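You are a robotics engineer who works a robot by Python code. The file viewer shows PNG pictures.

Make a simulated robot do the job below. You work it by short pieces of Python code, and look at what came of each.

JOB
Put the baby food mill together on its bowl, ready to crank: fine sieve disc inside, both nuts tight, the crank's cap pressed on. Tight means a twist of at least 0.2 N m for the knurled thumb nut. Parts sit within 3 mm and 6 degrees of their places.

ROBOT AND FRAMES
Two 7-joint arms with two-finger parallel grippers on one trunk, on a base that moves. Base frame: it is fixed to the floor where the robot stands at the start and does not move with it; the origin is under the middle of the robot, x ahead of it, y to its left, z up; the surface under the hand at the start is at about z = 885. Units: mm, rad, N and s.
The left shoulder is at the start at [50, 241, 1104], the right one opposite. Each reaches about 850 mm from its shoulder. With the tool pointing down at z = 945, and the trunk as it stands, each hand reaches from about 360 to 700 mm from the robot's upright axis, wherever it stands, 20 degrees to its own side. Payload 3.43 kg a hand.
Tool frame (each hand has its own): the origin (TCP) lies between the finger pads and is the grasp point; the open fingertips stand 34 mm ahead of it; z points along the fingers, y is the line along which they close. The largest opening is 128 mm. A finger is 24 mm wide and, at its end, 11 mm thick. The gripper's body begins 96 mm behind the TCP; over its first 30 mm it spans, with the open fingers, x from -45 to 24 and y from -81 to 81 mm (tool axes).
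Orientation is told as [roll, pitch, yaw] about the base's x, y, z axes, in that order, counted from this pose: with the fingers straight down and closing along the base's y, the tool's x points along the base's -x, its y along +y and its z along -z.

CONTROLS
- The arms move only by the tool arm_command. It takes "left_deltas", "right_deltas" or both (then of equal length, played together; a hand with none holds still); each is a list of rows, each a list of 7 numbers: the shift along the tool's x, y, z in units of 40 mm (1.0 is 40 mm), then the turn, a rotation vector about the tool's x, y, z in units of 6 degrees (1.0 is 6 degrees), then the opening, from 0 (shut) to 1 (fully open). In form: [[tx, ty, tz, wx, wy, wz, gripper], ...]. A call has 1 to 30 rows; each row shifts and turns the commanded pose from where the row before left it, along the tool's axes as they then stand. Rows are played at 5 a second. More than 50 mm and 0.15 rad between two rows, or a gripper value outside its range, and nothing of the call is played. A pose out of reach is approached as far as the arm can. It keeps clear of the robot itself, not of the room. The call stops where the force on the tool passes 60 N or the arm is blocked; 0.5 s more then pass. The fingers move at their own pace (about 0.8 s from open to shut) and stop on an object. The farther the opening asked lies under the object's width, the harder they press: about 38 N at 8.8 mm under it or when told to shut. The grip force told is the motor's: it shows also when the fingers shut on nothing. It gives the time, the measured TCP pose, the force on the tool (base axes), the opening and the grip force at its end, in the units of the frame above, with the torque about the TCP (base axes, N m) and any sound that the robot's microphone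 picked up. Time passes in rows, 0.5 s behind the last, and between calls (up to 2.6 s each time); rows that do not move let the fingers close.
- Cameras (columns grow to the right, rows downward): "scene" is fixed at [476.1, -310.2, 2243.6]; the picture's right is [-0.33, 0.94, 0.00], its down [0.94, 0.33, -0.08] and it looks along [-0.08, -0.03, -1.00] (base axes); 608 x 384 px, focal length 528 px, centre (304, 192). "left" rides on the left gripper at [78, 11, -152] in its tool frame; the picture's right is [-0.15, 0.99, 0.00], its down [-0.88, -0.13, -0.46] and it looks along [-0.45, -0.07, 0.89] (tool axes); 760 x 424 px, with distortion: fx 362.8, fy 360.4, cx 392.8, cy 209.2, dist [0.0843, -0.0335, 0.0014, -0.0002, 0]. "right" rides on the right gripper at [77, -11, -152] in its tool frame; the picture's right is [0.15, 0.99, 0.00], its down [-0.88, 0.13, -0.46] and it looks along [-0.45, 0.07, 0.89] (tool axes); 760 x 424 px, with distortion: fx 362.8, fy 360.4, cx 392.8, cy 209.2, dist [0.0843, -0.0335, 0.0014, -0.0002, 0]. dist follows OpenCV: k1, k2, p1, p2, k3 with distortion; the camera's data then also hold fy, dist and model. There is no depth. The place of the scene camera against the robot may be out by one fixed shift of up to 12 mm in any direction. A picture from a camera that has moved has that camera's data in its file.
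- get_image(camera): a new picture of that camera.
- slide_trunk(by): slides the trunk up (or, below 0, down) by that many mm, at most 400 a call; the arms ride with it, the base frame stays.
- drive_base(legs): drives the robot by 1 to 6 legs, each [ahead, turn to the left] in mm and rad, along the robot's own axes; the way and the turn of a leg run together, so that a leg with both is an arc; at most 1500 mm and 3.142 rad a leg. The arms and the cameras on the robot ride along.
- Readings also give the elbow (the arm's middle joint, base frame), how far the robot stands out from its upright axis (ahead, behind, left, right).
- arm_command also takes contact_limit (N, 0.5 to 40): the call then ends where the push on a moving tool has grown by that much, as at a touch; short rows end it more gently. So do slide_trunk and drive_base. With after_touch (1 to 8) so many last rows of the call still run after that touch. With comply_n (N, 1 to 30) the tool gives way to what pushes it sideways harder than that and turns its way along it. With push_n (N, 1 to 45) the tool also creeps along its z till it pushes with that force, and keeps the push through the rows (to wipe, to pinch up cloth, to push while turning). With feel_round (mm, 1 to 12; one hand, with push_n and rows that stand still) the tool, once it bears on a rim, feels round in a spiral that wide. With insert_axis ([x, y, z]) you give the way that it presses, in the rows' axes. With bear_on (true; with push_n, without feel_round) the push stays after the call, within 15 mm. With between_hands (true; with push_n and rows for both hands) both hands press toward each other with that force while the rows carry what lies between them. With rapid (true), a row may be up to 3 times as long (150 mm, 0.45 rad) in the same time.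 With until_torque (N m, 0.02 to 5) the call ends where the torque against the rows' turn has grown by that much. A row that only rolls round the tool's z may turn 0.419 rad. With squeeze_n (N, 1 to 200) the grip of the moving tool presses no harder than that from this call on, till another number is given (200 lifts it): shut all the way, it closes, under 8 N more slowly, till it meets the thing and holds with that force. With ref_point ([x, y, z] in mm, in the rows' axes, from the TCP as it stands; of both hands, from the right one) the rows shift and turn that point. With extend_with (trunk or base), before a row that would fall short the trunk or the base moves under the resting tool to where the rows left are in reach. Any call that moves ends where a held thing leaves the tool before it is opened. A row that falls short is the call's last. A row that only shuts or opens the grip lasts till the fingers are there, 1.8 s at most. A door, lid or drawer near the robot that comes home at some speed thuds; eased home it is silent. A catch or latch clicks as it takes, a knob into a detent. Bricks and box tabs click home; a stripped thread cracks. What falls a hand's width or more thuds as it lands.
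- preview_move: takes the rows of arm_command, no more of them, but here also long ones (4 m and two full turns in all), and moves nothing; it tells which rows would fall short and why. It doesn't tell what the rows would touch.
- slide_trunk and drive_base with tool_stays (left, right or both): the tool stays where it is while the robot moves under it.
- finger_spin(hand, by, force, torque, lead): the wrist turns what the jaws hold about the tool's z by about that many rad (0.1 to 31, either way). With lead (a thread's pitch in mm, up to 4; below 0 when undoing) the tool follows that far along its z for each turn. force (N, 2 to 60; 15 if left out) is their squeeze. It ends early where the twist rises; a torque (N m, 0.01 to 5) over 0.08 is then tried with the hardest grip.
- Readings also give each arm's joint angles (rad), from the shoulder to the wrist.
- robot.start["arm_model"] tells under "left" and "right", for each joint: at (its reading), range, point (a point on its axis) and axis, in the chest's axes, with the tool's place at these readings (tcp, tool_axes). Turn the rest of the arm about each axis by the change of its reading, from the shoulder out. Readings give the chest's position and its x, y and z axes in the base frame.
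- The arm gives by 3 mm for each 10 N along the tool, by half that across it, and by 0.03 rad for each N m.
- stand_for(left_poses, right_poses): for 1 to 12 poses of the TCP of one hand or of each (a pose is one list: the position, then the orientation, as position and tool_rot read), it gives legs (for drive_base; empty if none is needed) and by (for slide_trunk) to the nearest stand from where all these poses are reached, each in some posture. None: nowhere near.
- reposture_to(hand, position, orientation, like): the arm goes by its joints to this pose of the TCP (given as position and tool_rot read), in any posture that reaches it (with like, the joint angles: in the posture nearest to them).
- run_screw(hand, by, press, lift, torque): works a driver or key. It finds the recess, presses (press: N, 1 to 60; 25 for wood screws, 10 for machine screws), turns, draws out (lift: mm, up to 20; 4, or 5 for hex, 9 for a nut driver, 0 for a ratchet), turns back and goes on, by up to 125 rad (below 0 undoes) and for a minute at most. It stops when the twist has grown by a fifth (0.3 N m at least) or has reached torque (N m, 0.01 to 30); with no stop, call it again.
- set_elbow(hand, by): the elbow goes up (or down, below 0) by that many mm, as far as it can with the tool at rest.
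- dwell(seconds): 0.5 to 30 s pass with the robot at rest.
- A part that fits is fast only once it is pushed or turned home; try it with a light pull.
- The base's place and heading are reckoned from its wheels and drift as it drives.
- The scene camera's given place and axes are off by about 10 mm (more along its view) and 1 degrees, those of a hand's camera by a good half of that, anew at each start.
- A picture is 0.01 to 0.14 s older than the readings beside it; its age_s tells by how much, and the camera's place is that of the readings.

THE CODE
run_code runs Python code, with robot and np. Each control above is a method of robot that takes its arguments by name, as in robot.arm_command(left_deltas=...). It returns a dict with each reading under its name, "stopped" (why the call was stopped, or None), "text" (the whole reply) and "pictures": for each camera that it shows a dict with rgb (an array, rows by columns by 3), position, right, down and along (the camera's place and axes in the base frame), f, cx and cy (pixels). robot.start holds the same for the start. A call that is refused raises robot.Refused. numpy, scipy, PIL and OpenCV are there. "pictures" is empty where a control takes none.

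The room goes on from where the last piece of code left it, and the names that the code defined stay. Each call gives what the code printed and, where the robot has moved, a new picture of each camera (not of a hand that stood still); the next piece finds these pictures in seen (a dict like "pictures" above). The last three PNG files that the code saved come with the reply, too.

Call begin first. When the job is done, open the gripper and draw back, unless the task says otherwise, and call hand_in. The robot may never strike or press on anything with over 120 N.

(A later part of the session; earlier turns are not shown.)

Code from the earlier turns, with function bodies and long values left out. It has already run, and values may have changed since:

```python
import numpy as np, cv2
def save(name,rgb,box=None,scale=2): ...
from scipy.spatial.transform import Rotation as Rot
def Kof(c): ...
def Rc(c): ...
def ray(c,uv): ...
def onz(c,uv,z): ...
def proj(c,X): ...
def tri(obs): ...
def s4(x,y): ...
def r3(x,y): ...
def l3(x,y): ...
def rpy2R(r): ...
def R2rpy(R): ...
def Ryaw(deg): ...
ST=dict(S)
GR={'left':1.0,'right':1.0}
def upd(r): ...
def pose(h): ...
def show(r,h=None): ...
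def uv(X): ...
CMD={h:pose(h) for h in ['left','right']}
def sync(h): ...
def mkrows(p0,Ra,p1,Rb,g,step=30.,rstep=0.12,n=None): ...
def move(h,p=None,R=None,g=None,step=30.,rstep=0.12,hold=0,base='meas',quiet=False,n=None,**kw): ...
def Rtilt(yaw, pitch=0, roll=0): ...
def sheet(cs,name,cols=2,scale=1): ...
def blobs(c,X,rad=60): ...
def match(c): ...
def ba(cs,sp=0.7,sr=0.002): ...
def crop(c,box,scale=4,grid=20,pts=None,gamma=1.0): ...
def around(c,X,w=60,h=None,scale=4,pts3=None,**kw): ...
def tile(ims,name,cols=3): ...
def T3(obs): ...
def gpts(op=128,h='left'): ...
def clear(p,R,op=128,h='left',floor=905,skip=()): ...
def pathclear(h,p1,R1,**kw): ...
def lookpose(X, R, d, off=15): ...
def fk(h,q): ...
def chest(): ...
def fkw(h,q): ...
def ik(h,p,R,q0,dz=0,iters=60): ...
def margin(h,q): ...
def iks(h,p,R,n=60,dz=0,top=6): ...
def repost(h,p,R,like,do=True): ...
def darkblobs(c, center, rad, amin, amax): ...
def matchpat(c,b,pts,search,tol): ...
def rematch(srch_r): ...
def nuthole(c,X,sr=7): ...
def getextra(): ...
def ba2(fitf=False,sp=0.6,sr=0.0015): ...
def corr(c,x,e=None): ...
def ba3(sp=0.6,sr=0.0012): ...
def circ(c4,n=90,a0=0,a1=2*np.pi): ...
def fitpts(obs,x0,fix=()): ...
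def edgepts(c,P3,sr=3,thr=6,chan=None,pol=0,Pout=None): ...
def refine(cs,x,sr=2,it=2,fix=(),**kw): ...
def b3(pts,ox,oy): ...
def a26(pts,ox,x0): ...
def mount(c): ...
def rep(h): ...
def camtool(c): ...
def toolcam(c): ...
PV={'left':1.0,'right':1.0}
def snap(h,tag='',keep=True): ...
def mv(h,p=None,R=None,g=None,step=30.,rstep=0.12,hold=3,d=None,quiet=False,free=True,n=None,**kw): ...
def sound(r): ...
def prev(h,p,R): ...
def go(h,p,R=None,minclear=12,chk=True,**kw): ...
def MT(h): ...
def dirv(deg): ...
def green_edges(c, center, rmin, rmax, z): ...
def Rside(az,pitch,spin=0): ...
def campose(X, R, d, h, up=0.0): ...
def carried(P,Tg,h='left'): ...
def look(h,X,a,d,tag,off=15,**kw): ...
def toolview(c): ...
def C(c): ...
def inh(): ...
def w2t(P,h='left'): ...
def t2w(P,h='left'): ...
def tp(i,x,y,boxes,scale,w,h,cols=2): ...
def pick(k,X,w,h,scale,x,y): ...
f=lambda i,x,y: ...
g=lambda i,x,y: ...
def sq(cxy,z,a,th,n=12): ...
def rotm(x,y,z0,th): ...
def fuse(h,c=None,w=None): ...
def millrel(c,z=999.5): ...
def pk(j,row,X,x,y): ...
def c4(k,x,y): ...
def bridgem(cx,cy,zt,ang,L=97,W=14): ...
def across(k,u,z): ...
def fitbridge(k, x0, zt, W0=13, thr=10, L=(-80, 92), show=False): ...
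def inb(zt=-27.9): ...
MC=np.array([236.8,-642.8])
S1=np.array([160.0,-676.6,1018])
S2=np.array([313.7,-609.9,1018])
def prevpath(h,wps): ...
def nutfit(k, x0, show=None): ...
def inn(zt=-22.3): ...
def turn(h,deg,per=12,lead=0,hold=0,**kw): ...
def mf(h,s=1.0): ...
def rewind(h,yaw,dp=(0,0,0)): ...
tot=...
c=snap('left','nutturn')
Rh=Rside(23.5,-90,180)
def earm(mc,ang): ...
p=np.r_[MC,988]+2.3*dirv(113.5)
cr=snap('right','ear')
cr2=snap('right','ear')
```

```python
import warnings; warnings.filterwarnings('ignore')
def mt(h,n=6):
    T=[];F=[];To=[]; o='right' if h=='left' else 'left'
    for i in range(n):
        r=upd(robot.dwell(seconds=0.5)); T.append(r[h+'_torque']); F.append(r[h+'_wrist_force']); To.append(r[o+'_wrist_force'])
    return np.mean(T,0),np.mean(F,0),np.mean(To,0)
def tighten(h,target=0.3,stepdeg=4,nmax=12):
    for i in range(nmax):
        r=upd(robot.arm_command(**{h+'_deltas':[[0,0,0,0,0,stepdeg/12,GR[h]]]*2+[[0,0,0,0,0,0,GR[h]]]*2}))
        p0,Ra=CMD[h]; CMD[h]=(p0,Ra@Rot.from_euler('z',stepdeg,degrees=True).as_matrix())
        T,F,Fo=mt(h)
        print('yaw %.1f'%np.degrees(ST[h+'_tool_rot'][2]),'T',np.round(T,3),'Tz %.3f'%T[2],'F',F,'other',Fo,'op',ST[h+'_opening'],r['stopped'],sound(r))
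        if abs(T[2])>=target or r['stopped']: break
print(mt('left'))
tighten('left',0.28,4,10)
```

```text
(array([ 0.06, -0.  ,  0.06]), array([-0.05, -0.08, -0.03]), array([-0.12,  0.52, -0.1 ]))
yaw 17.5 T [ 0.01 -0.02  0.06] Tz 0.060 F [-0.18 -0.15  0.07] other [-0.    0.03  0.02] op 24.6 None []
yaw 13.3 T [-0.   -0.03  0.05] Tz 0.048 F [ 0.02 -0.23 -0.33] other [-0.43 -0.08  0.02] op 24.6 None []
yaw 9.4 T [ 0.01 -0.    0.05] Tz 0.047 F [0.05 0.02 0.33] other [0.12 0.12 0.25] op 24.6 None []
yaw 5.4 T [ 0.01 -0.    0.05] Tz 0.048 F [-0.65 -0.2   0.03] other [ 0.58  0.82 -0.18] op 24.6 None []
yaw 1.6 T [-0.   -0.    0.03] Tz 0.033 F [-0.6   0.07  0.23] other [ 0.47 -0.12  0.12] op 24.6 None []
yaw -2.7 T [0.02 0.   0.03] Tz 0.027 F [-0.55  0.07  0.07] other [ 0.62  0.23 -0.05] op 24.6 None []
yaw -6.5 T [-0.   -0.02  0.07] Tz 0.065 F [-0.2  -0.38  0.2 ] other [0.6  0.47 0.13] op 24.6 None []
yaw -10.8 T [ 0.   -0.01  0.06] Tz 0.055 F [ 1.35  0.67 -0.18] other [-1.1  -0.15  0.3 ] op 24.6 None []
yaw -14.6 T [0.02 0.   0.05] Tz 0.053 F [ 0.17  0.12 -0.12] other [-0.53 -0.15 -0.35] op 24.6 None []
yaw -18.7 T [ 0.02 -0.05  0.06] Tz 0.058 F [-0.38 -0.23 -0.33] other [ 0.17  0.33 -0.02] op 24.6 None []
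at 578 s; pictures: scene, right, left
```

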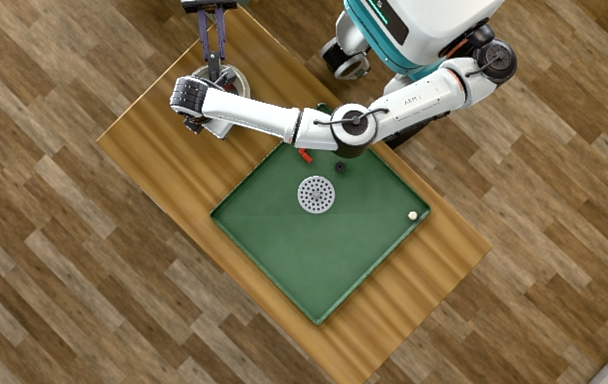

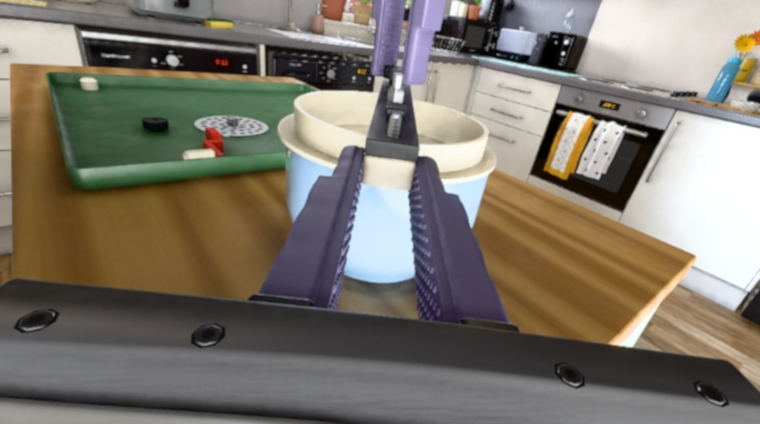

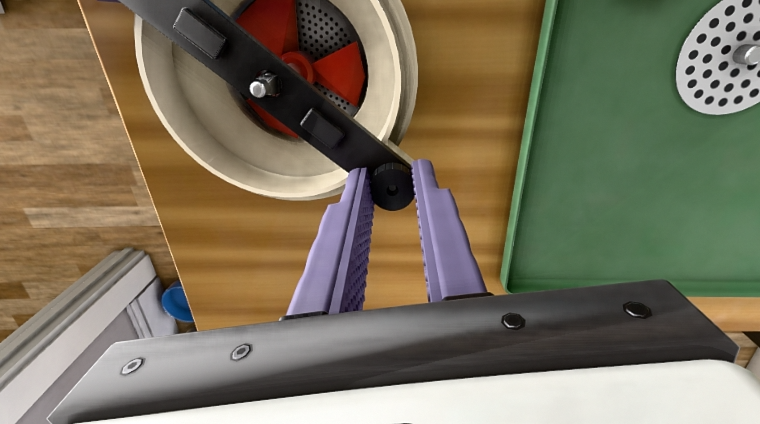

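```python
for i in range(4):
    c,x=rewind('left',150)
    mv('left',g=0,hold=6,free=False,quiet=True)
    r=turn('left',150,per=5.6,lead=1,until_torque=0.16,hold=3); print('  ',mt('left'))
    if r['stopped']: break
cr=snap('right','nutturn'); c=snap('left','nutturn')
tile([around(k,S2,40,35,7,gamma=0.7) for k in (cr,c)],'a.png',2)
```

```text
nut seen at None tcp [ 313.99 -610.62 1044.97]
l t 586.2 p [313.5, -610.3, 1045.3] rpy [ -0.11   0.11 145.82] F [-0.2, -0.1, -0.1] T [-0.03, -0.02, -0.08] op 24.7 | stopped in row 3 (left hand): the torque grew by the amount asked; the commanded pose is now the measured one []
   (array([-0.  ,  0.03, -0.02]), array([-0.28,  0.28, -0.07]), array([-0.1 , -0.32,  0.1 ]))
at 589 s; pictures: scene, right, left, a.png
```

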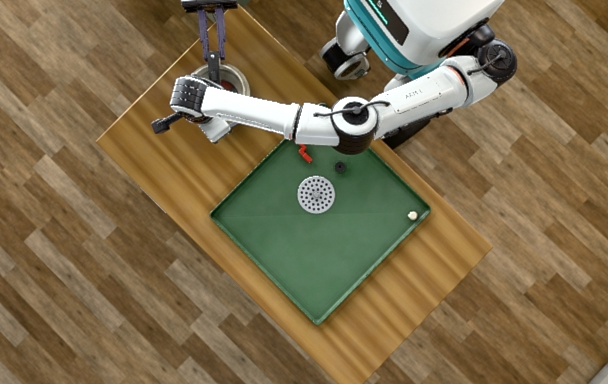

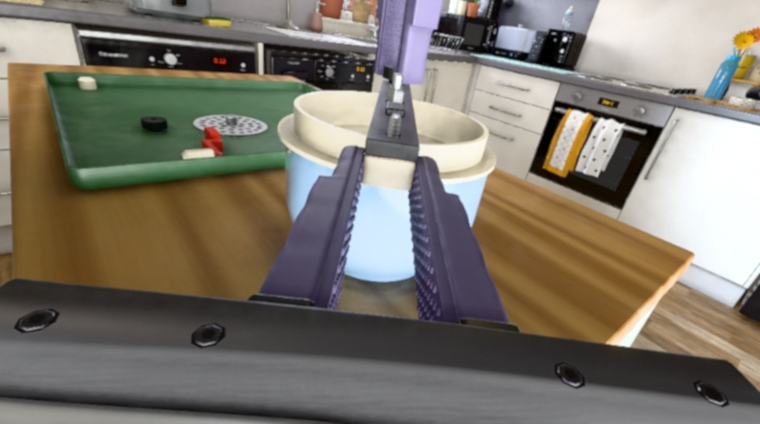

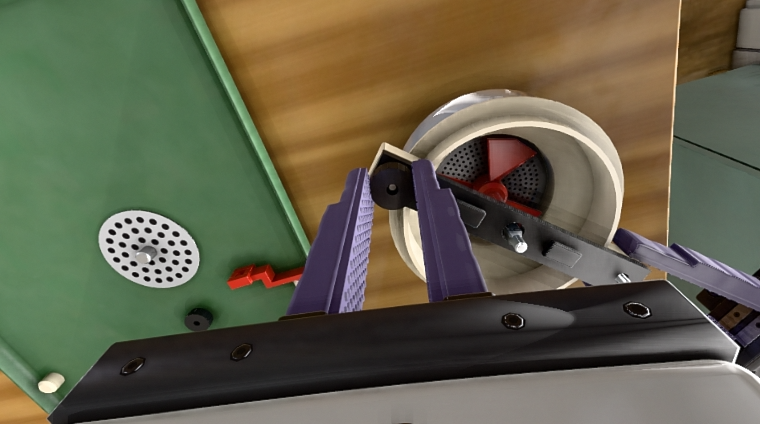

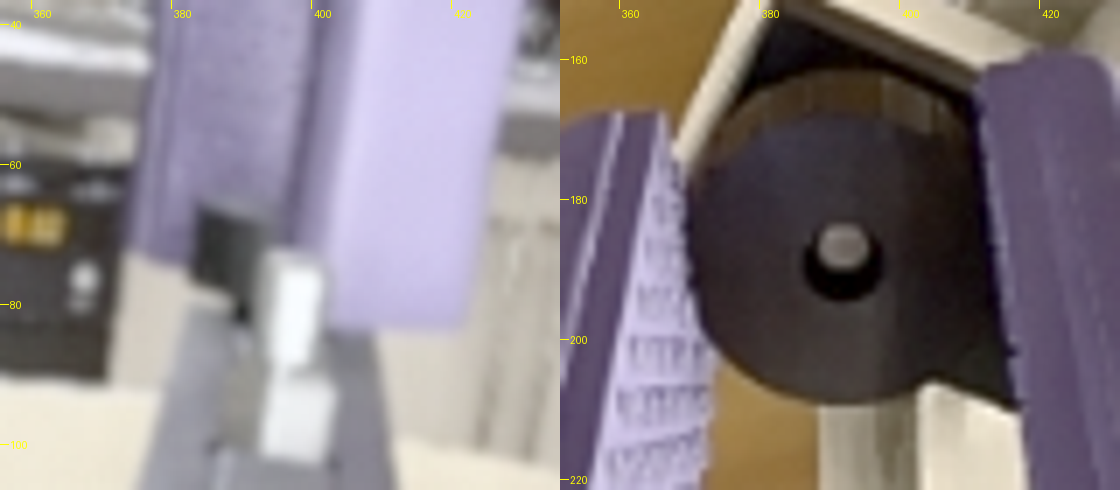

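```python
def probe(h,deg,per,tq):
    n=int(round(deg/per)); y0=np.degrees(ST[h+'_tool_rot'][2])
    r=upd(robot.arm_command(**{h+'_deltas':[[0,0,0,0,0,per/6,GR[h]]]*n},until_torque=tq))
    pm,Rm=pose(h); CMD[h]=(CMD[h][0],Rm)
    print('turned %.1f'%(y0-np.degrees(r[h+'_tool_rot'][2])),'T',r[h+'_torque'],'F',r[h+'_wrist_force'],'op',r[h+'_opening'],'|',r['stopped'])
    return r
r=probe('left',6,1,0.3)
print(r['text'])
```

```text
turned 5.4 T [0.02, 0.0, 0.14] F [-0.5, -0.4, -0.2] op 24.7 | None
t: 591.7
left_position: [313.7, -610.5, 1045.3]
left_tool_rot: [-0.003, 0.001, 2.453]
left_wrist_force: [-0.5, -0.4, -0.2]
left_torque: [0.02, 0.0, 0.14]
left_opening: 24.7
left_gripper_force: 37.9
left_joint angles: [1.834, -0.101, -1.808, 0.789, -1.203, 1.574, 0.806]
left_elbow: [271.2, -311.7, 1271.3]
right_position: [127.2, -687.8, 987.8]
right_tool_rot: [-0.326, 1.57, -3.066]
right_wrist_force: [-2.1, 0.3, 1.0]
right_torque: [0.03, 0.02, -0.02]
right_opening: 25.4
right_gripper_force: 37.7
right_joint angles: [1.374, 1.326, -2.079, 1.899, 0.7, 0.712, -2.705]
right_elbow: [-327.0, -774.8, 1170.9]
left joints allow a turn about the tool's z of: [3.84, -2.269]
trunk travel left (down, up): [-369.0, 32.0]
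robot x, y, heading: [-120.7, -260.1, -0.641]
stands out: [657.0, 280.0, 297.0, 603.0]
chest position: [-119.4, -261.0, 1197.6]
chest axes: [[0.8042, -0.5944, 0.0], [0.5944, 0.8042, 0.0], [0.0, 0.0001, 1.0]]
at 592 s; pictures: scene, left
```

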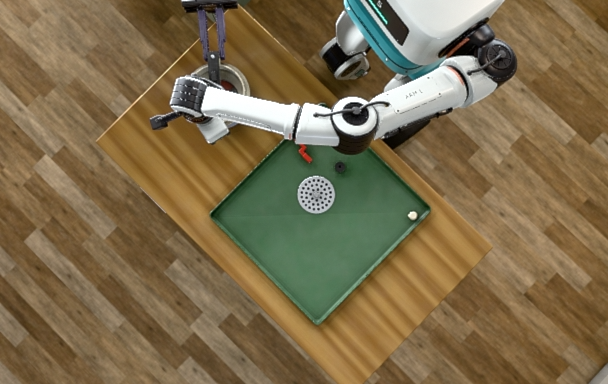

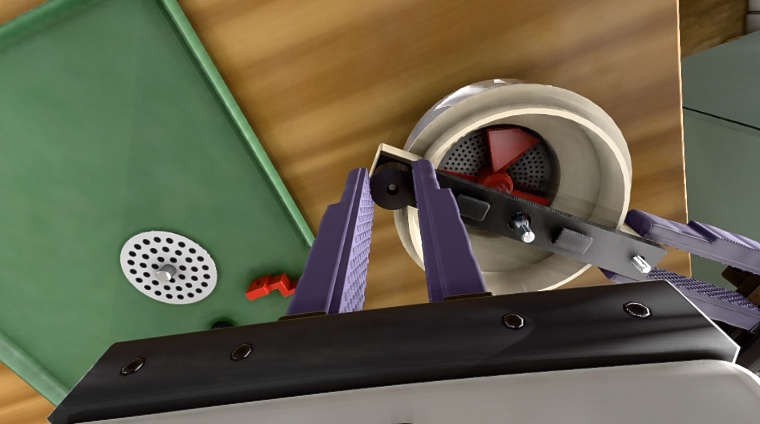

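```python
for i in range(10):
    r=probe('left',10,2,0.34)
    if r['stopped'] or r['left_torque'][2]>0.30: break
print(r['text'].split('chest axes')[1])
```

```text
turned 10.2 T [0.02, 0.0, 0.21] F [0.5, 0.1, 0.2] op 24.7 | None
turned 9.8 T [0.0, -0.04, 0.21] F [-1.1, -0.3, -0.6] op 24.7 | None
turned 10.1 T [-0.02, 0.01, 0.22] F [0.3, -0.7, -0.6] op 24.7 | None
turned 9.7 T [0.0, -0.06, 0.26] F [0.1, -1.5, 0.7] op 24.7 | None
turned 10.4 T [-0.07, 0.06, 0.21] F [0.3, -0.7, 0.6] op 24.7 | None
turned 9.8 T [-0.01, 0.0, 0.15] F [1.3, 0.0, 0.5] op 24.6 | None
turned 10.5 T [0.02, -0.01, -0.02] F [0.9, -0.7, 0.1] op 23.6 | None
turned 9.2 T [0.04, -0.02, 0.32] F [3.1, 0.4, 0.7] op 23.1 | None
: [[0.8042, -0.5944, -0.0001], [0.5944, 0.8042, -0.0001], [0.0002, 0.0001, 1.0]]
at 603 s; pictures: scene, left
```

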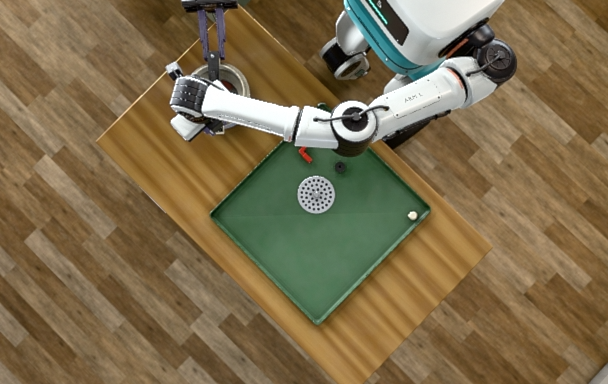

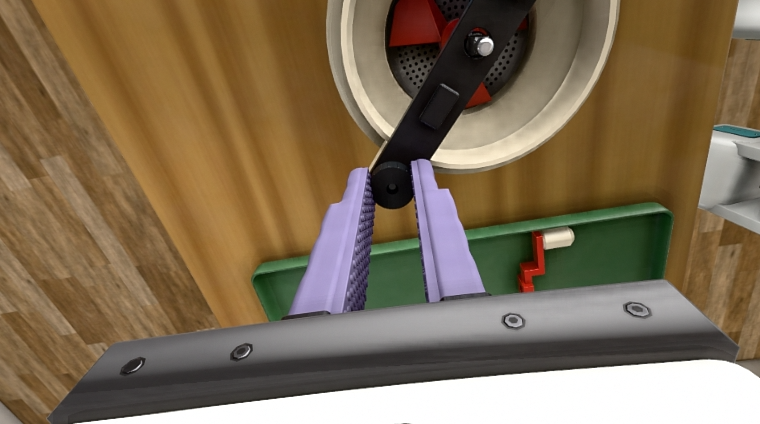

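```python
print(mt('left',3))
ca=snap('left','n1')
for i in range(3):
    r=probe('left',3,1,0.36)
    if r['stopped'] or r['left_torque'][2]>0.33: break
cb_=snap('left','n2')
print(mt('left',3)); print(r['text'].split('chest axes')[1])
tile([around(toolview(k),[0,0,-28],36,32,10,gamma=0.45) for k in (ca,cb_)],'a.png',2)
```

```text
(array([-0.  , -0.01,  0.1 ]), array([2.03, 1.57, 0.47]), array([-1.63, -1.03,  0.2 ]))
turned 2.6 T [-0.04, 0.06, 0.26] F [0.2, -0.2, 0.3] op 23.1 | None
turned 2.9 T [0.04, -0.03, 0.28] F [0.1, 0.7, 0.2] op 23.1 | None
turned 3.3 T [0.01, -0.03, 0.32] F [-0.6, -0.6, 0.7] op 23.1 | None
(array([-0.02, -0.01,  0.11]), array([-0.17,  0.03,  0.27]), array([-0.37,  0.17,  0.13]))
: [[0.8042, -0.5944, 0.0001], [0.5944, 0.8042, 0.0], [0.0, 0.0001, 1.0]]
at 609 s; pictures: scene, left, a.png
```

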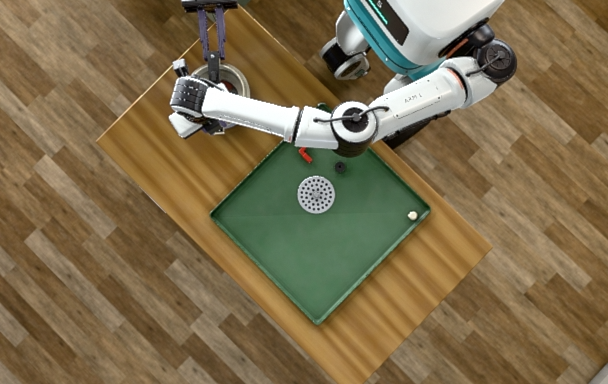

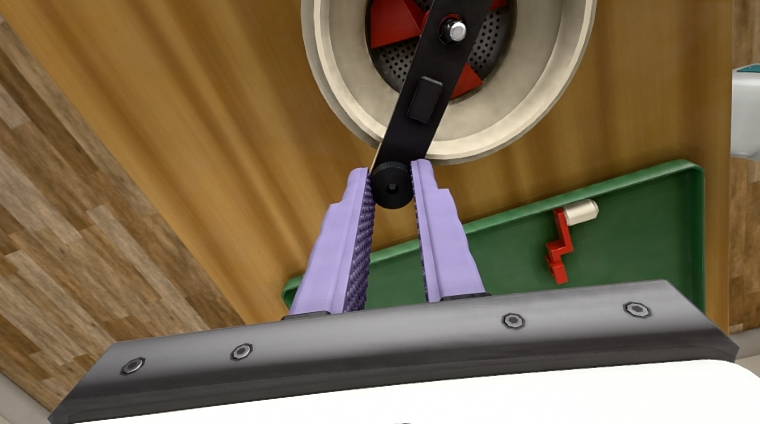

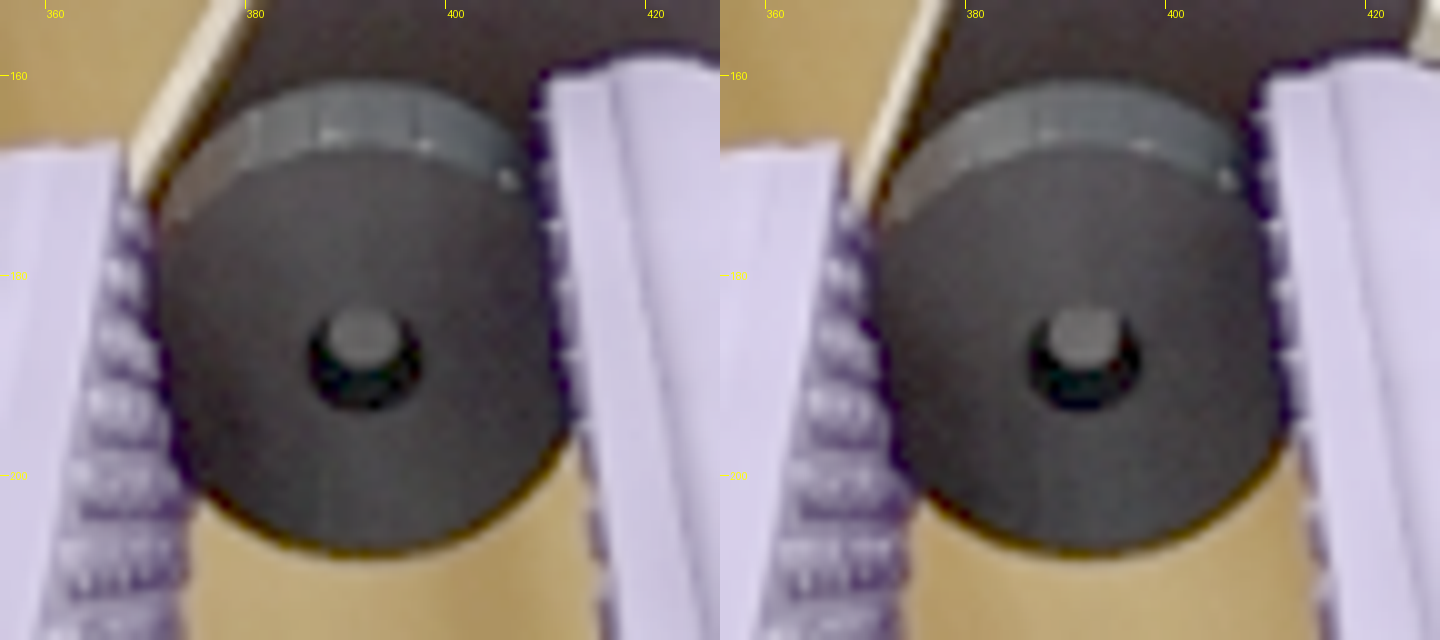

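```python
for i in range(2):
    r=probe('left',6,2,0.40)
    if r['stopped'] or r['left_torque'][2]>0.35: break
print(r['text'].split('chest axes')[1])
mv('left',g=40/128,hold=5,free=False)
sync('left'); PV['left']=1
mv('left',[*CMD['left'][0][:2],1090],step=8)
mv('right',g=50/128,hold=6,free=False)
mv('right',CMD['right'][0]+55*dirv(203.5),step=8)
cr=snap('right','n1done')
tile([around(cr,[*MC,1000],100,70,6)],'a.png',1)
```

```text
turned 5.0 T [0.01, -0.02, 0.36] F [0.2, -0.2, -0.3] op 23.1 | None
: [[0.8042, -0.5944, 0.0001], [0.5944, 0.8042, 0.0], [0.0, 0.0001, 1.0]]
l t 612.0 cmd [ 314.18 -609.76 1045.3 ] [-0.23  0.11 46.07] meas [314.9, -611.4, 1045.7] e None F [-0.2, -0.1, 0.3] T [0.04, -0.01, -0.02] op 40.1 gf 0.1 |  | []
l t 613.9 cmd [ 314.47 -610.28 1090.3 ] [-0.15  0.07 44.87] meas [313.9, -610.0, 1089.9] e [-0.6   1.55  0.41] F [-0.1, 0.7, -0.5] T [0.0, 0.0, 0.03] op 40.1 gf 0.0 |  | []
r t 615.9 cmd [ 126.75 -688.14  988.  ] [156.5  90.    0. ] meas [127.3, -688.2, 987.9] e None F [-0.7, -0.4, 0.4] T [0.01, 0.0, -0.01] op 50.2 gf 0.1 |  | []
r t 618.0 cmd [  76.16 -709.81  988.13] [  -5.85   89.96 -162.52] meas [75.2, -708.5, 988.0] e [-0.63  1.06  0.53] F [-0.9, 0.3, -0.2] T [-0.04, 0.01, 0.04] op 50.2 gf 0.1 |  | []
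at 618 s; pictures: scene, right, left, a.png
```

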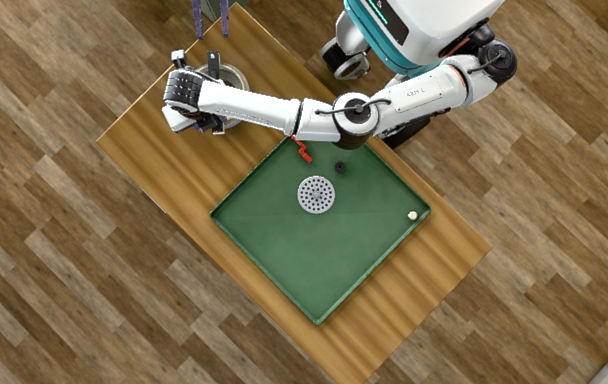

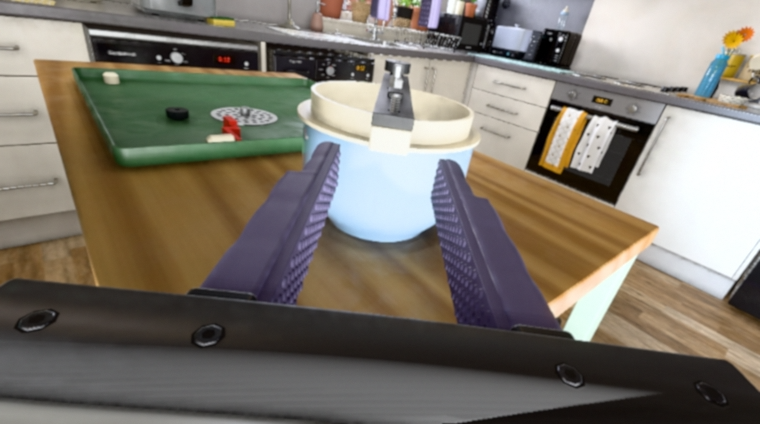

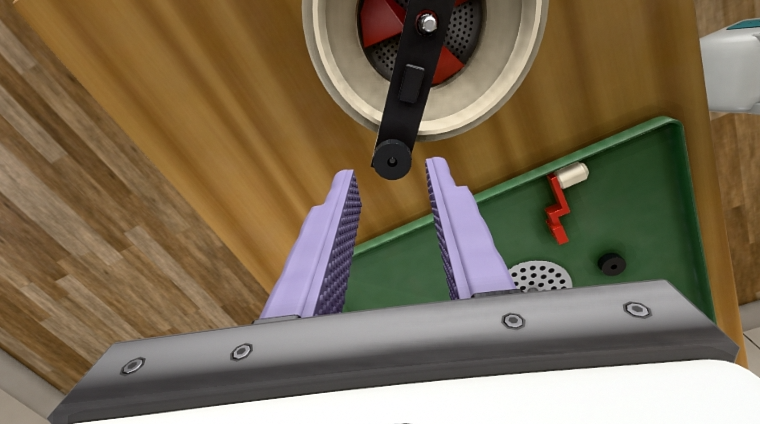

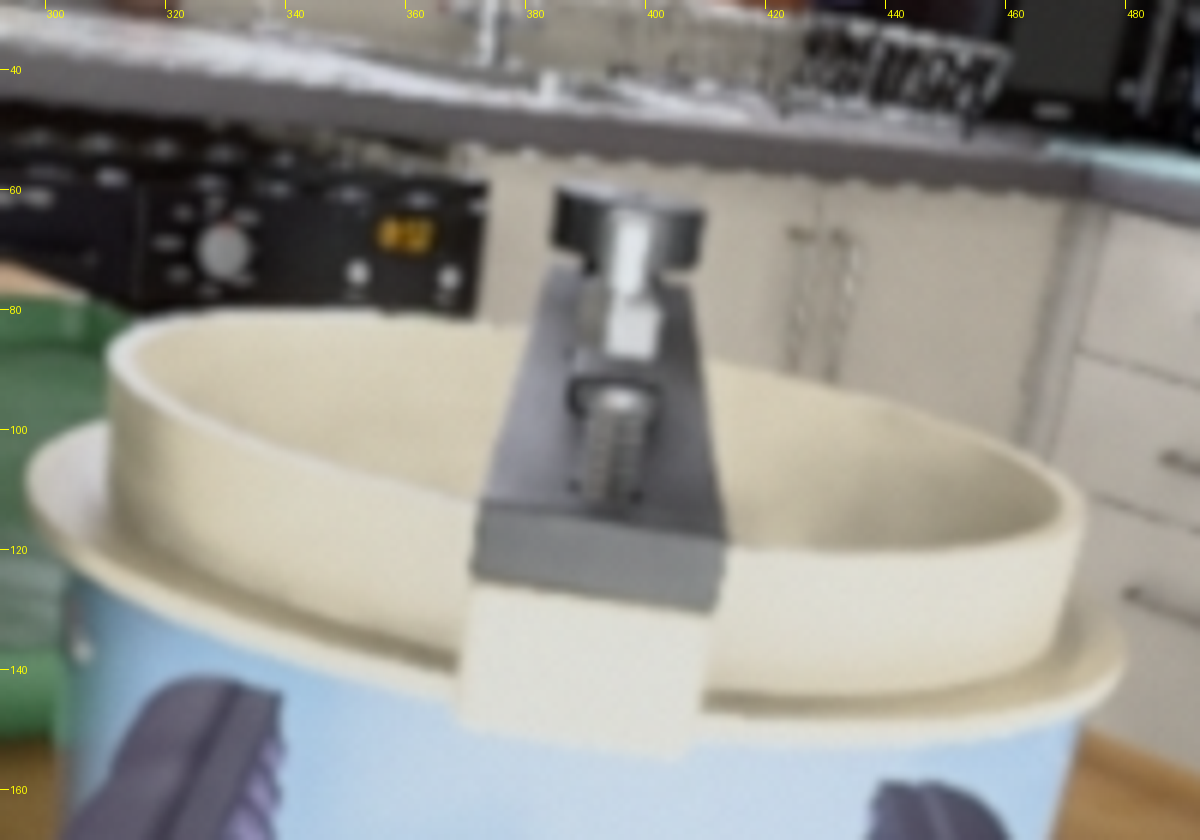

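```python
NA=np.array([302.2,-306.45,902.3])
go('left',[310,-450,1085],Ryaw(60),g=45/128,chk=False)
go('left',[*NA[:2],990],Ryaw(110))
mv('left',[*NA[:2],945],Ryaw(110),step=10)
upd(robot.dwell(seconds=0.5)); c=snap('left','nutpre'); tv=toolview(c)
zt=NA[2]-CMD['left'][0][2]; x=nutfit(tv,[0,0,zt]); print(x,nutfit(c,NA))
tile([around(tv,[0,0,zt],50,40,8,pts3=[circ([*x,13],60),circ([*x,3],20)],gamma=0.55)],'a.png',1)
```

```text
l t 619.9 cmd [ 309.64 -449.8  1085.35] [-0.12 -0.17 59.99] meas [309.6, -450.0, 1086.3] e [-0.72  0.39  0.7 ] F [0.3, 0.2, 0.3] T [-0.03, 0.02, -0.02] op 45.2 gf 0.0 |  | []
l t 622.2 cmd [ 301.46 -306.82  990.61] [ -0.01  -0.15 110.05] meas [300.3, -306.9, 991.3] e [-1.63 -0.81  1.36] F [0.4, 0.4, -0.1] T [0.0, -0.01, 0.02] op 45.2 gf 0.0 |  | []
l t 624.9 cmd [ 301.85 -306.34  945.2 ] [ -0.    -0.14 110.01] meas [301.6, -304.8, 946.9] e [-1.05  0.34  0.6 ] F [-0.6, -0.1, -0.5] T [-0.02, 0.04, -0.02] op 45.2 gf 0.1 |  | []
[ -0.53   0.11 -42.9 ] [ 300.75 -306.47  902.3 ]
at 626 s; pictures: scene, right, left, a.png
```

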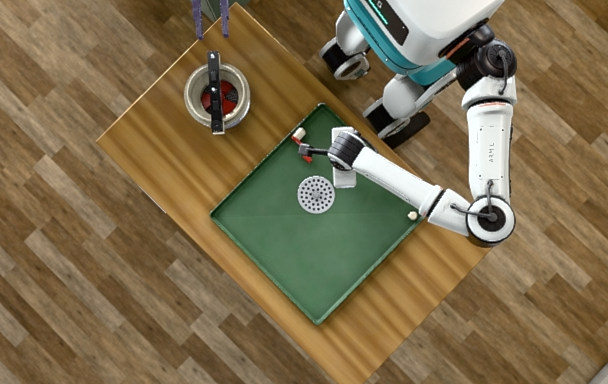

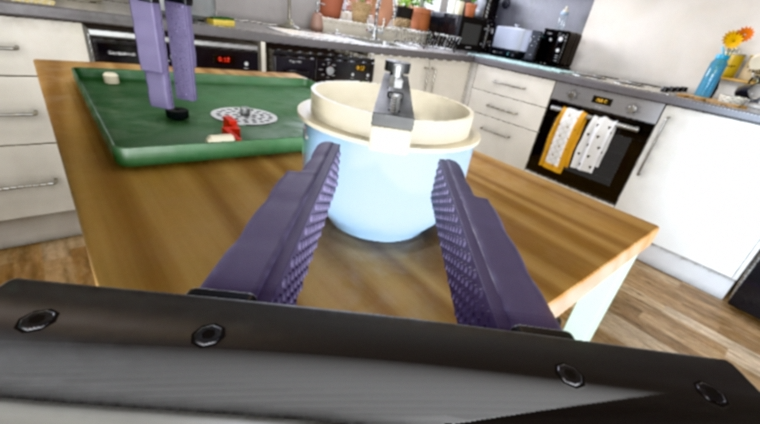

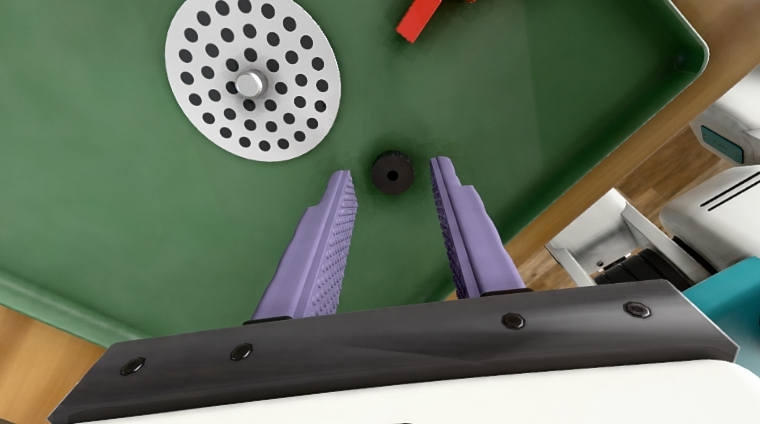

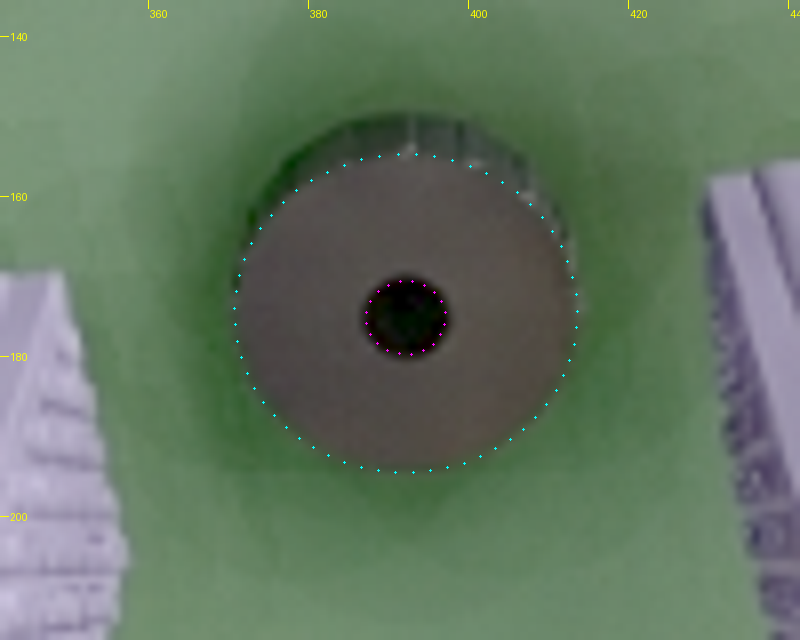

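```python
p=t2w([x[0],x[1],0])
mv('left',[p[0],p[1],940],Ryaw(110),g=36/128,free=False)
r=mv('left',[p[0],p[1],920],step=1.5,contact_limit=3,free=False)
mv('left',d=[0,0,2.0],free=False)
mv('left',g=0,hold=7,free=False)
mv('left',g=36/128,hold=5,free=False)
mv('left',R=Ryaw(20),free=False)
mv('left',g=0,hold=7,free=False)
inn()
for d in ([0,0,4],[0,0,10],[0,0,15]):
    r=mv('left',d=d,hold=3,step=5); c,xn=inn()
    if r['stopped']: break
tile([around(toolview(c),[0,0,-22],50,40,8,pts3=[circ([0,0,-22.3,13],60),circ([0,0,-22.3,3],20)],gamma=0.55)],'a.png',1)
```

```text
l t 627.6 cmd [ 301.93 -306.88  940.  ] [  0.   0. 110.] meas [301.5, -305.4, 939.8] e None F [-0.3, -0.1, 0.3] T [0.01, -0.01, -0.02] op 36.0 gf 0.1 |  | []
l t 631.0 cmd [ 301.93 -306.88  922.6 ] [  0.   0. 110.] meas [301.2, -307.0, 922.6] e None F [0.4, 0.2, 0.2] T [0.03, -0.06, 0.02] op 36.0 gf 0.1 | stopped in row 14 (left hand): the force on the tool changed by as much as was asked; the  | []
l t 631.9 cmd [ 301.93 -306.88  924.6 ] [  0.   0. 110.] meas [300.5, -306.9, 924.6] e None F [-0.2, 0.0, 0.7] T [0.03, -0.01, -0.03] op 36.0 gf 0.0 |  | []
l t 634.1 cmd [ 301.93 -306.88  924.6 ] [  0.   0. 110.] meas [300.9, -307.3, 924.6] e None F [-0.2, 0.1, -0.6] T [0.0, -0.01, 0.03] op 24.4 gf 37.9 |  | []
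l t 635.7 cmd [ 301.93 -306.88  924.6 ] [  0.   0. 110.] meas [300.9, -307.3, 924.6] e None F [0.2, 1.0, -0.4] T [0.01, 0.03, -0.02] op 35.6 gf 0.0 |  | []
l t 639.2 cmd [ 301.93 -306.88  924.6 ] [ 0.  0. 20.] meas [300.2, -307.6, 925.2] e None F [0.6, -0.1, 0.0] T [0.0, -0.04, -0.01] op 35.6 gf 0.1 |  | []
l t 641.4 cmd [ 301.93 -306.88  924.6 ] [ 0.  0. 20.] meas [300.2, -307.6, 925.1] e None F [-0.2, -0.6, -0.3] T [-0.03, -0.01, 0.02] op 24.5 gf 38.0 |  | []
   nut in hand [  0.62  -0.13 -22.3 ] 24.5
l t 642.3 cmd [ 301.49 -306.25  928.71] [-0.15 -0.1  20.  ] meas [301.4, -306.1, 928.0] e [-0.79  1.13  0.2 ] F [0.8, -0.1, -0.1] T [-0.01, 0.03, -0.03] op 24.5 gf 37.6 |  | []
   nut in hand [  0.62  -0.14 -22.3 ] 24.5
l t 643.4 cmd [ 301.58 -306.02  938.69] [-0.19 -0.13 19.99] meas [301.3, -306.0, 939.2] e [ 0.24  0.62 -0.04] F [0.2, -0.6, -0.7] T [0.02, -0.02, -0.02] op 24.5 gf 38.0 |  | []
   nut in hand [  0.77  -0.16 -22.3 ] 24.5
l t 644.7 cmd [ 301.53 -306.24  953.86] [-0.29 -0.12 19.98] meas [301.8, -307.0, 954.6] e [-0.16 -0.77  0.58] F [-0.5, -0.7, 0.9] T [0.03, 0.02, 0.0] op 24.5 gf 38.0 |  | []
   nut in hand [  0.94  -0.21 -22.3 ] 24.5
at 645 s; pictures: scene, right, left, a.png
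```

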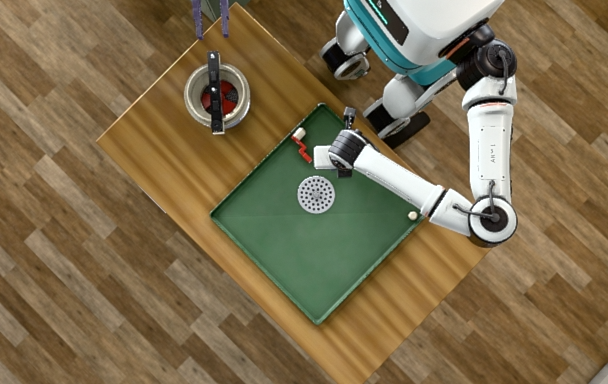

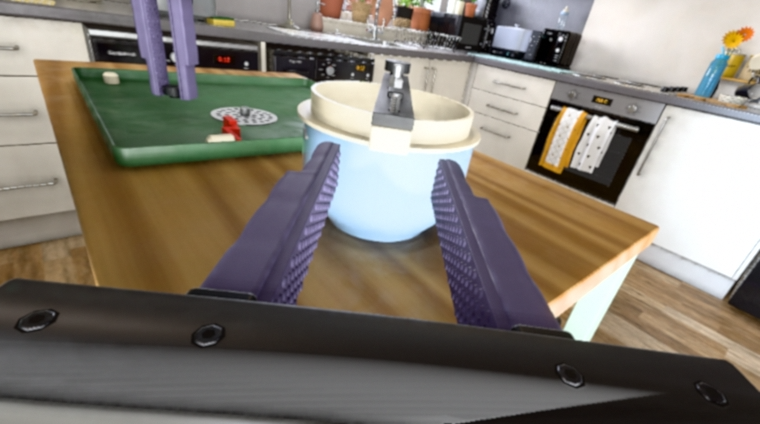

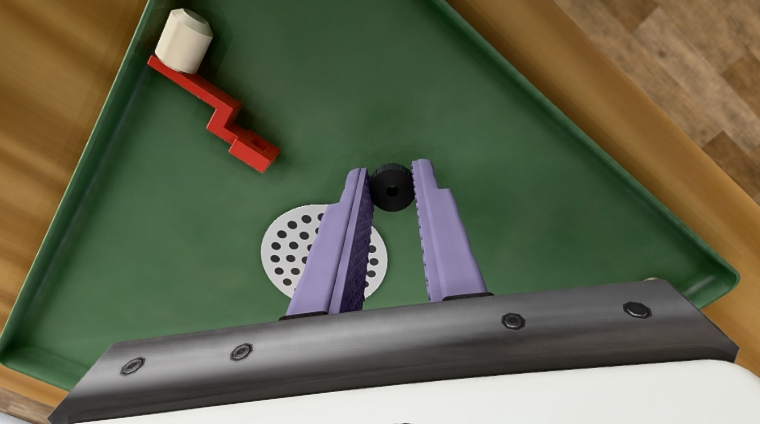

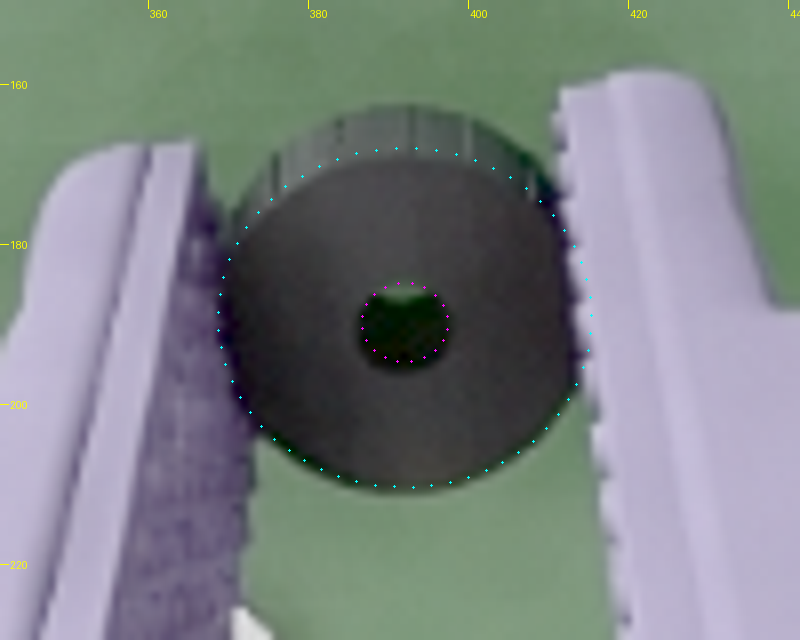

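```python
mv('left',[340,-320,1085],Ryaw(40),step=15)
mv('right',CMD['right'][0]+15*dirv(203.5)+[0,0,20],step=10)
r=upd(robot.drive_base(legs=[[0,np.radians(-15)]])); print(r['stopped'],r['robot x, y, heading'],r['chest position'],r['left_opening'])
upd(robot.dwell(seconds=1.5))
for h in ('left','right'):
    sync(h); PV[h]=1; fuse(h,snap(h,keep=False)); print(h,CMD[h][0])
for z in (1075,1045): print(prevpath('left',[([*S1[:2],z],Ryaw(y)) for y in (100,170,100,20,-60)]))
```

```text
l t 647.4 cmd [ 340.19 -320.34 1085.08] [ 0.21  0.   39.92] meas [340.8, -321.1, 1084.6] e [ 0.57 -1.02  0.25] F [0.2, -0.9, 1.0] T [0.04, 0.01, -0.02] op 24.5 gf 37.6 |  | []
r t 648.7 cmd [  62.53 -715.59 1008.08] [ -16.26   89.93 -173.05] meas [63.3, -714.5, 1008.0] e [ 0.58  0.9  -0.22] F [-0.8, -0.2, 0.2] T [-0.01, 0.01, 0.01] op 50.2 gf 0.0 |  | []
None [-120.6, -264.4, -0.898] [-119.2, -259.6, 1197.2] 24.5
left [ 308.11 -438.42 1085.31]
right [ -62.67 -747.24 1007.65]
(17, 'every row is in reach')
(17, 'every row is in reach')
at 652 s; pictures: scene, right, left
```

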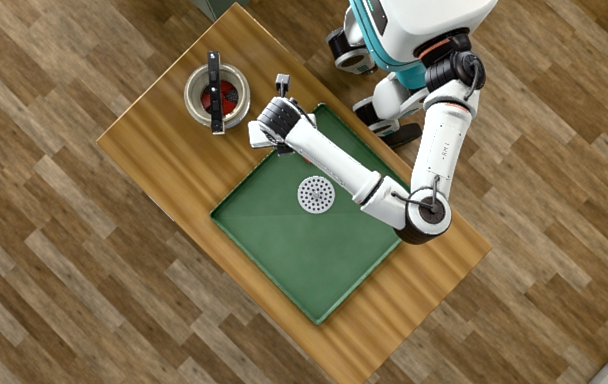

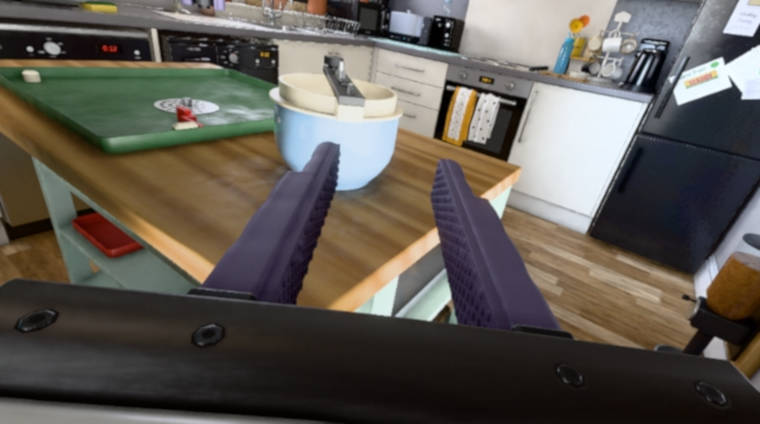

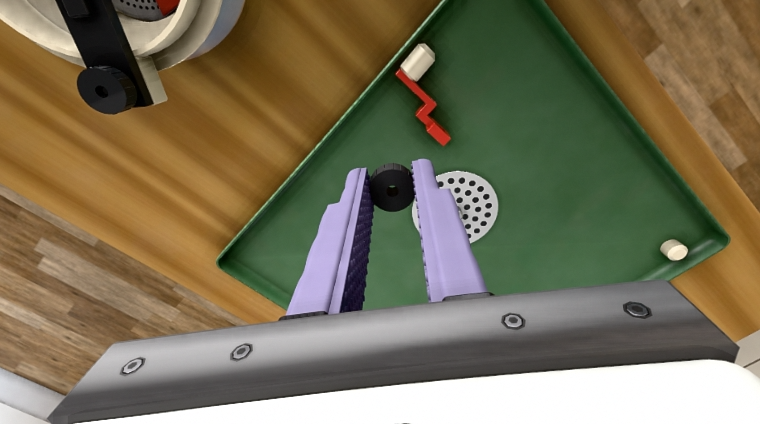

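```python
YS=170
go('left',[230,-560,1085],Ryaw(113),step=15,chk=False)
upd(robot.dwell(seconds=0.5)); V5=[snap('left','re')]
p=S1+25*dirv(YS); go('left',[p[0],p[1],1080],Ryaw(YS),step=12,chk=False)
upd(robot.dwell(seconds=0.5)); V5.append(snap('left','re'))
x,e=refine(V5,np.r_[MC,999.5,68.8],5,4,fix=(3,),thr=40); print(x,e)
for k in V5: print(refine([k],x,3,3,fix=(3,),thr=40))
tile([around(k,[*MC,1000],170,130,2.3,pts3=[circ(x,120),[S1,S2+[0,0,2],[*MC,1026.3]]]) for k in V5],'a.png',2)
```

```text
l t 655.1 cmd [ 230.43 -560.08 1085.11] [  0.04   0.07 113.03] meas [230.3, -560.3, 1085.1] e [ 0.88 -0.16  0.22] F [0.4, -0.8, 0.0] T [0.06, 0.01, 0.03] op 24.5 gf 37.8 |  | []
l t 658.9 cmd [ 135.78 -672.18 1079.89] [  0.02   0.16 169.84] meas [136.4, -671.6, 1079.9] e [ 0.95  0.18 -0.25] F [-0.3, 0.8, 0.8] T [0.02, -0.01, 0.05] op 24.5 gf 38.3 |  | []
[ 233.56 -644.52  999.1    68.8 ] 0.3172240290994779
(array([ 233.24, -644.61,  999.05,   68.8 ]), np.float64(0.03203976043522516))
(array([ 234.83, -644.47,  999.81,   68.8 ]), np.float64(0.057969551328113766))
at 659 s; pictures: scene, left, a.png
```

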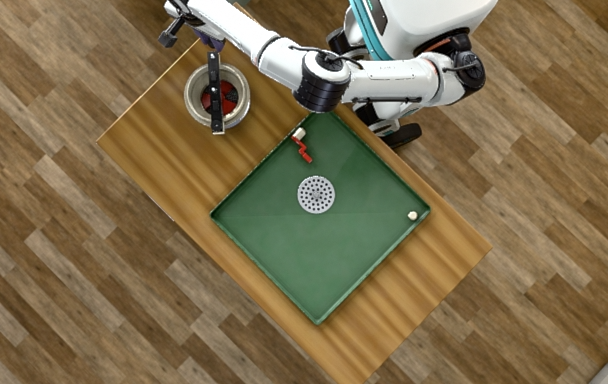

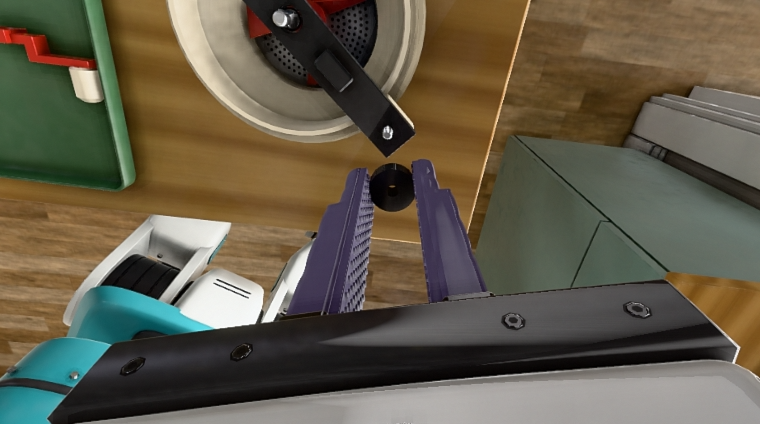

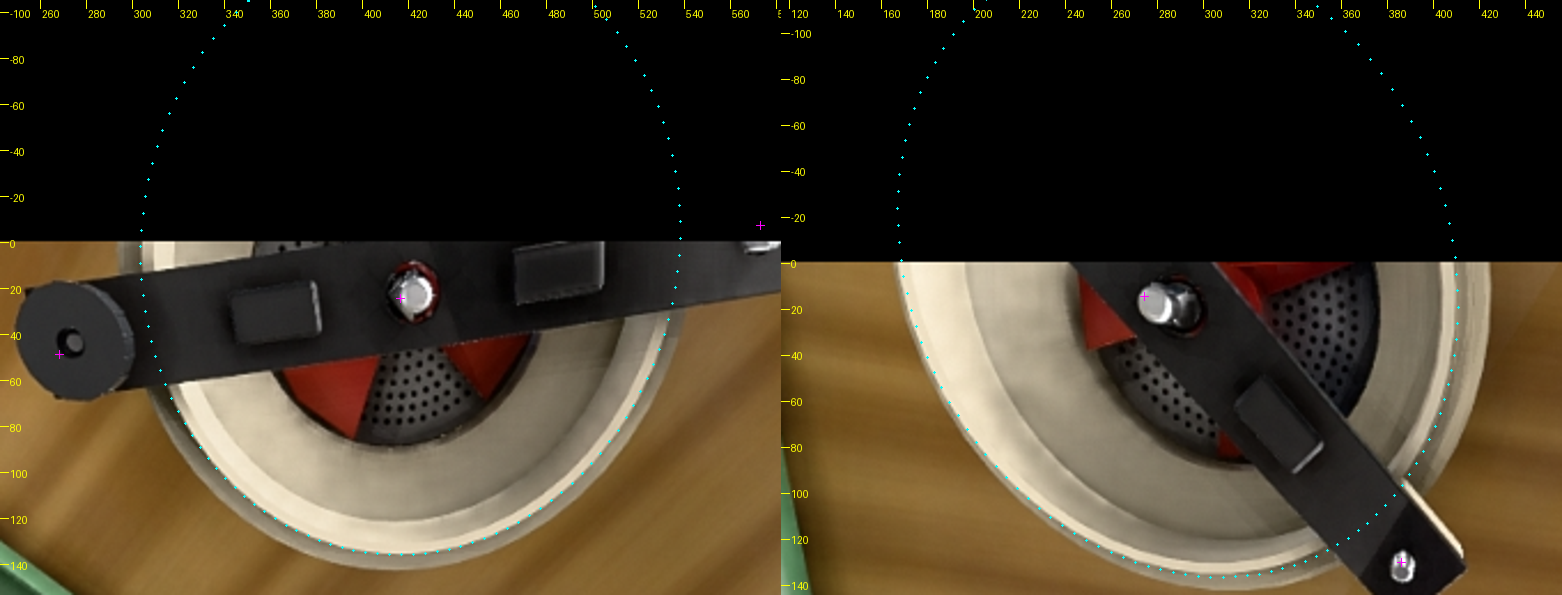

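```python
MC=np.array([234.0,-644.5])
n2=onz(C(V5[0]),(272.7,43.2),1020.5); s1=onz(C(V5[1]),(387.3,133.3),1018); print(n2,s1,(n2+s1)/2,np.degrees(np.arctan2(*(n2-s1)[1::-1])))
S1=s1; p=S1+25*dirv(YS)
mv('left',[p[0],p[1],1064],Ryaw(YS),step=5)
upd(robot.dwell(seconds=0.5)); c=snap('left','nutover'); tv=toolview(c); st=w2t(S1); print(st,ST['left_joint angles'])
tile([around(tv,st,30,25,14,pts3=[circ([*st,2],20),circ([*(st-[0,0,11]),3],20)],gamma=0.7,grid=5)],'a.png',1)
```

```text
[ 311.53 -613.35 1020.5 ] [ 157.8  -676.42 1018.  ] [ 234.66 -644.88 1019.25] 22.304899887073283
l t 660.9 cmd [ 132.8  -672.18 1063.68] [ -0.25  -0.02 170.07] meas [130.3, -673.2, 1062.8] e [-1.22 -0.34 -1.04] F [-0.7, -0.5, -0.1] T [0.01, -0.01, 0.01] op 24.5 gf 38.0 |  | []
[-25.37   0.07 -45.67] [2.082, -0.106, -2.018, 1.134, -0.888, 1.401, 1.784]
at 662 s; pictures: scene, left, a.png
```

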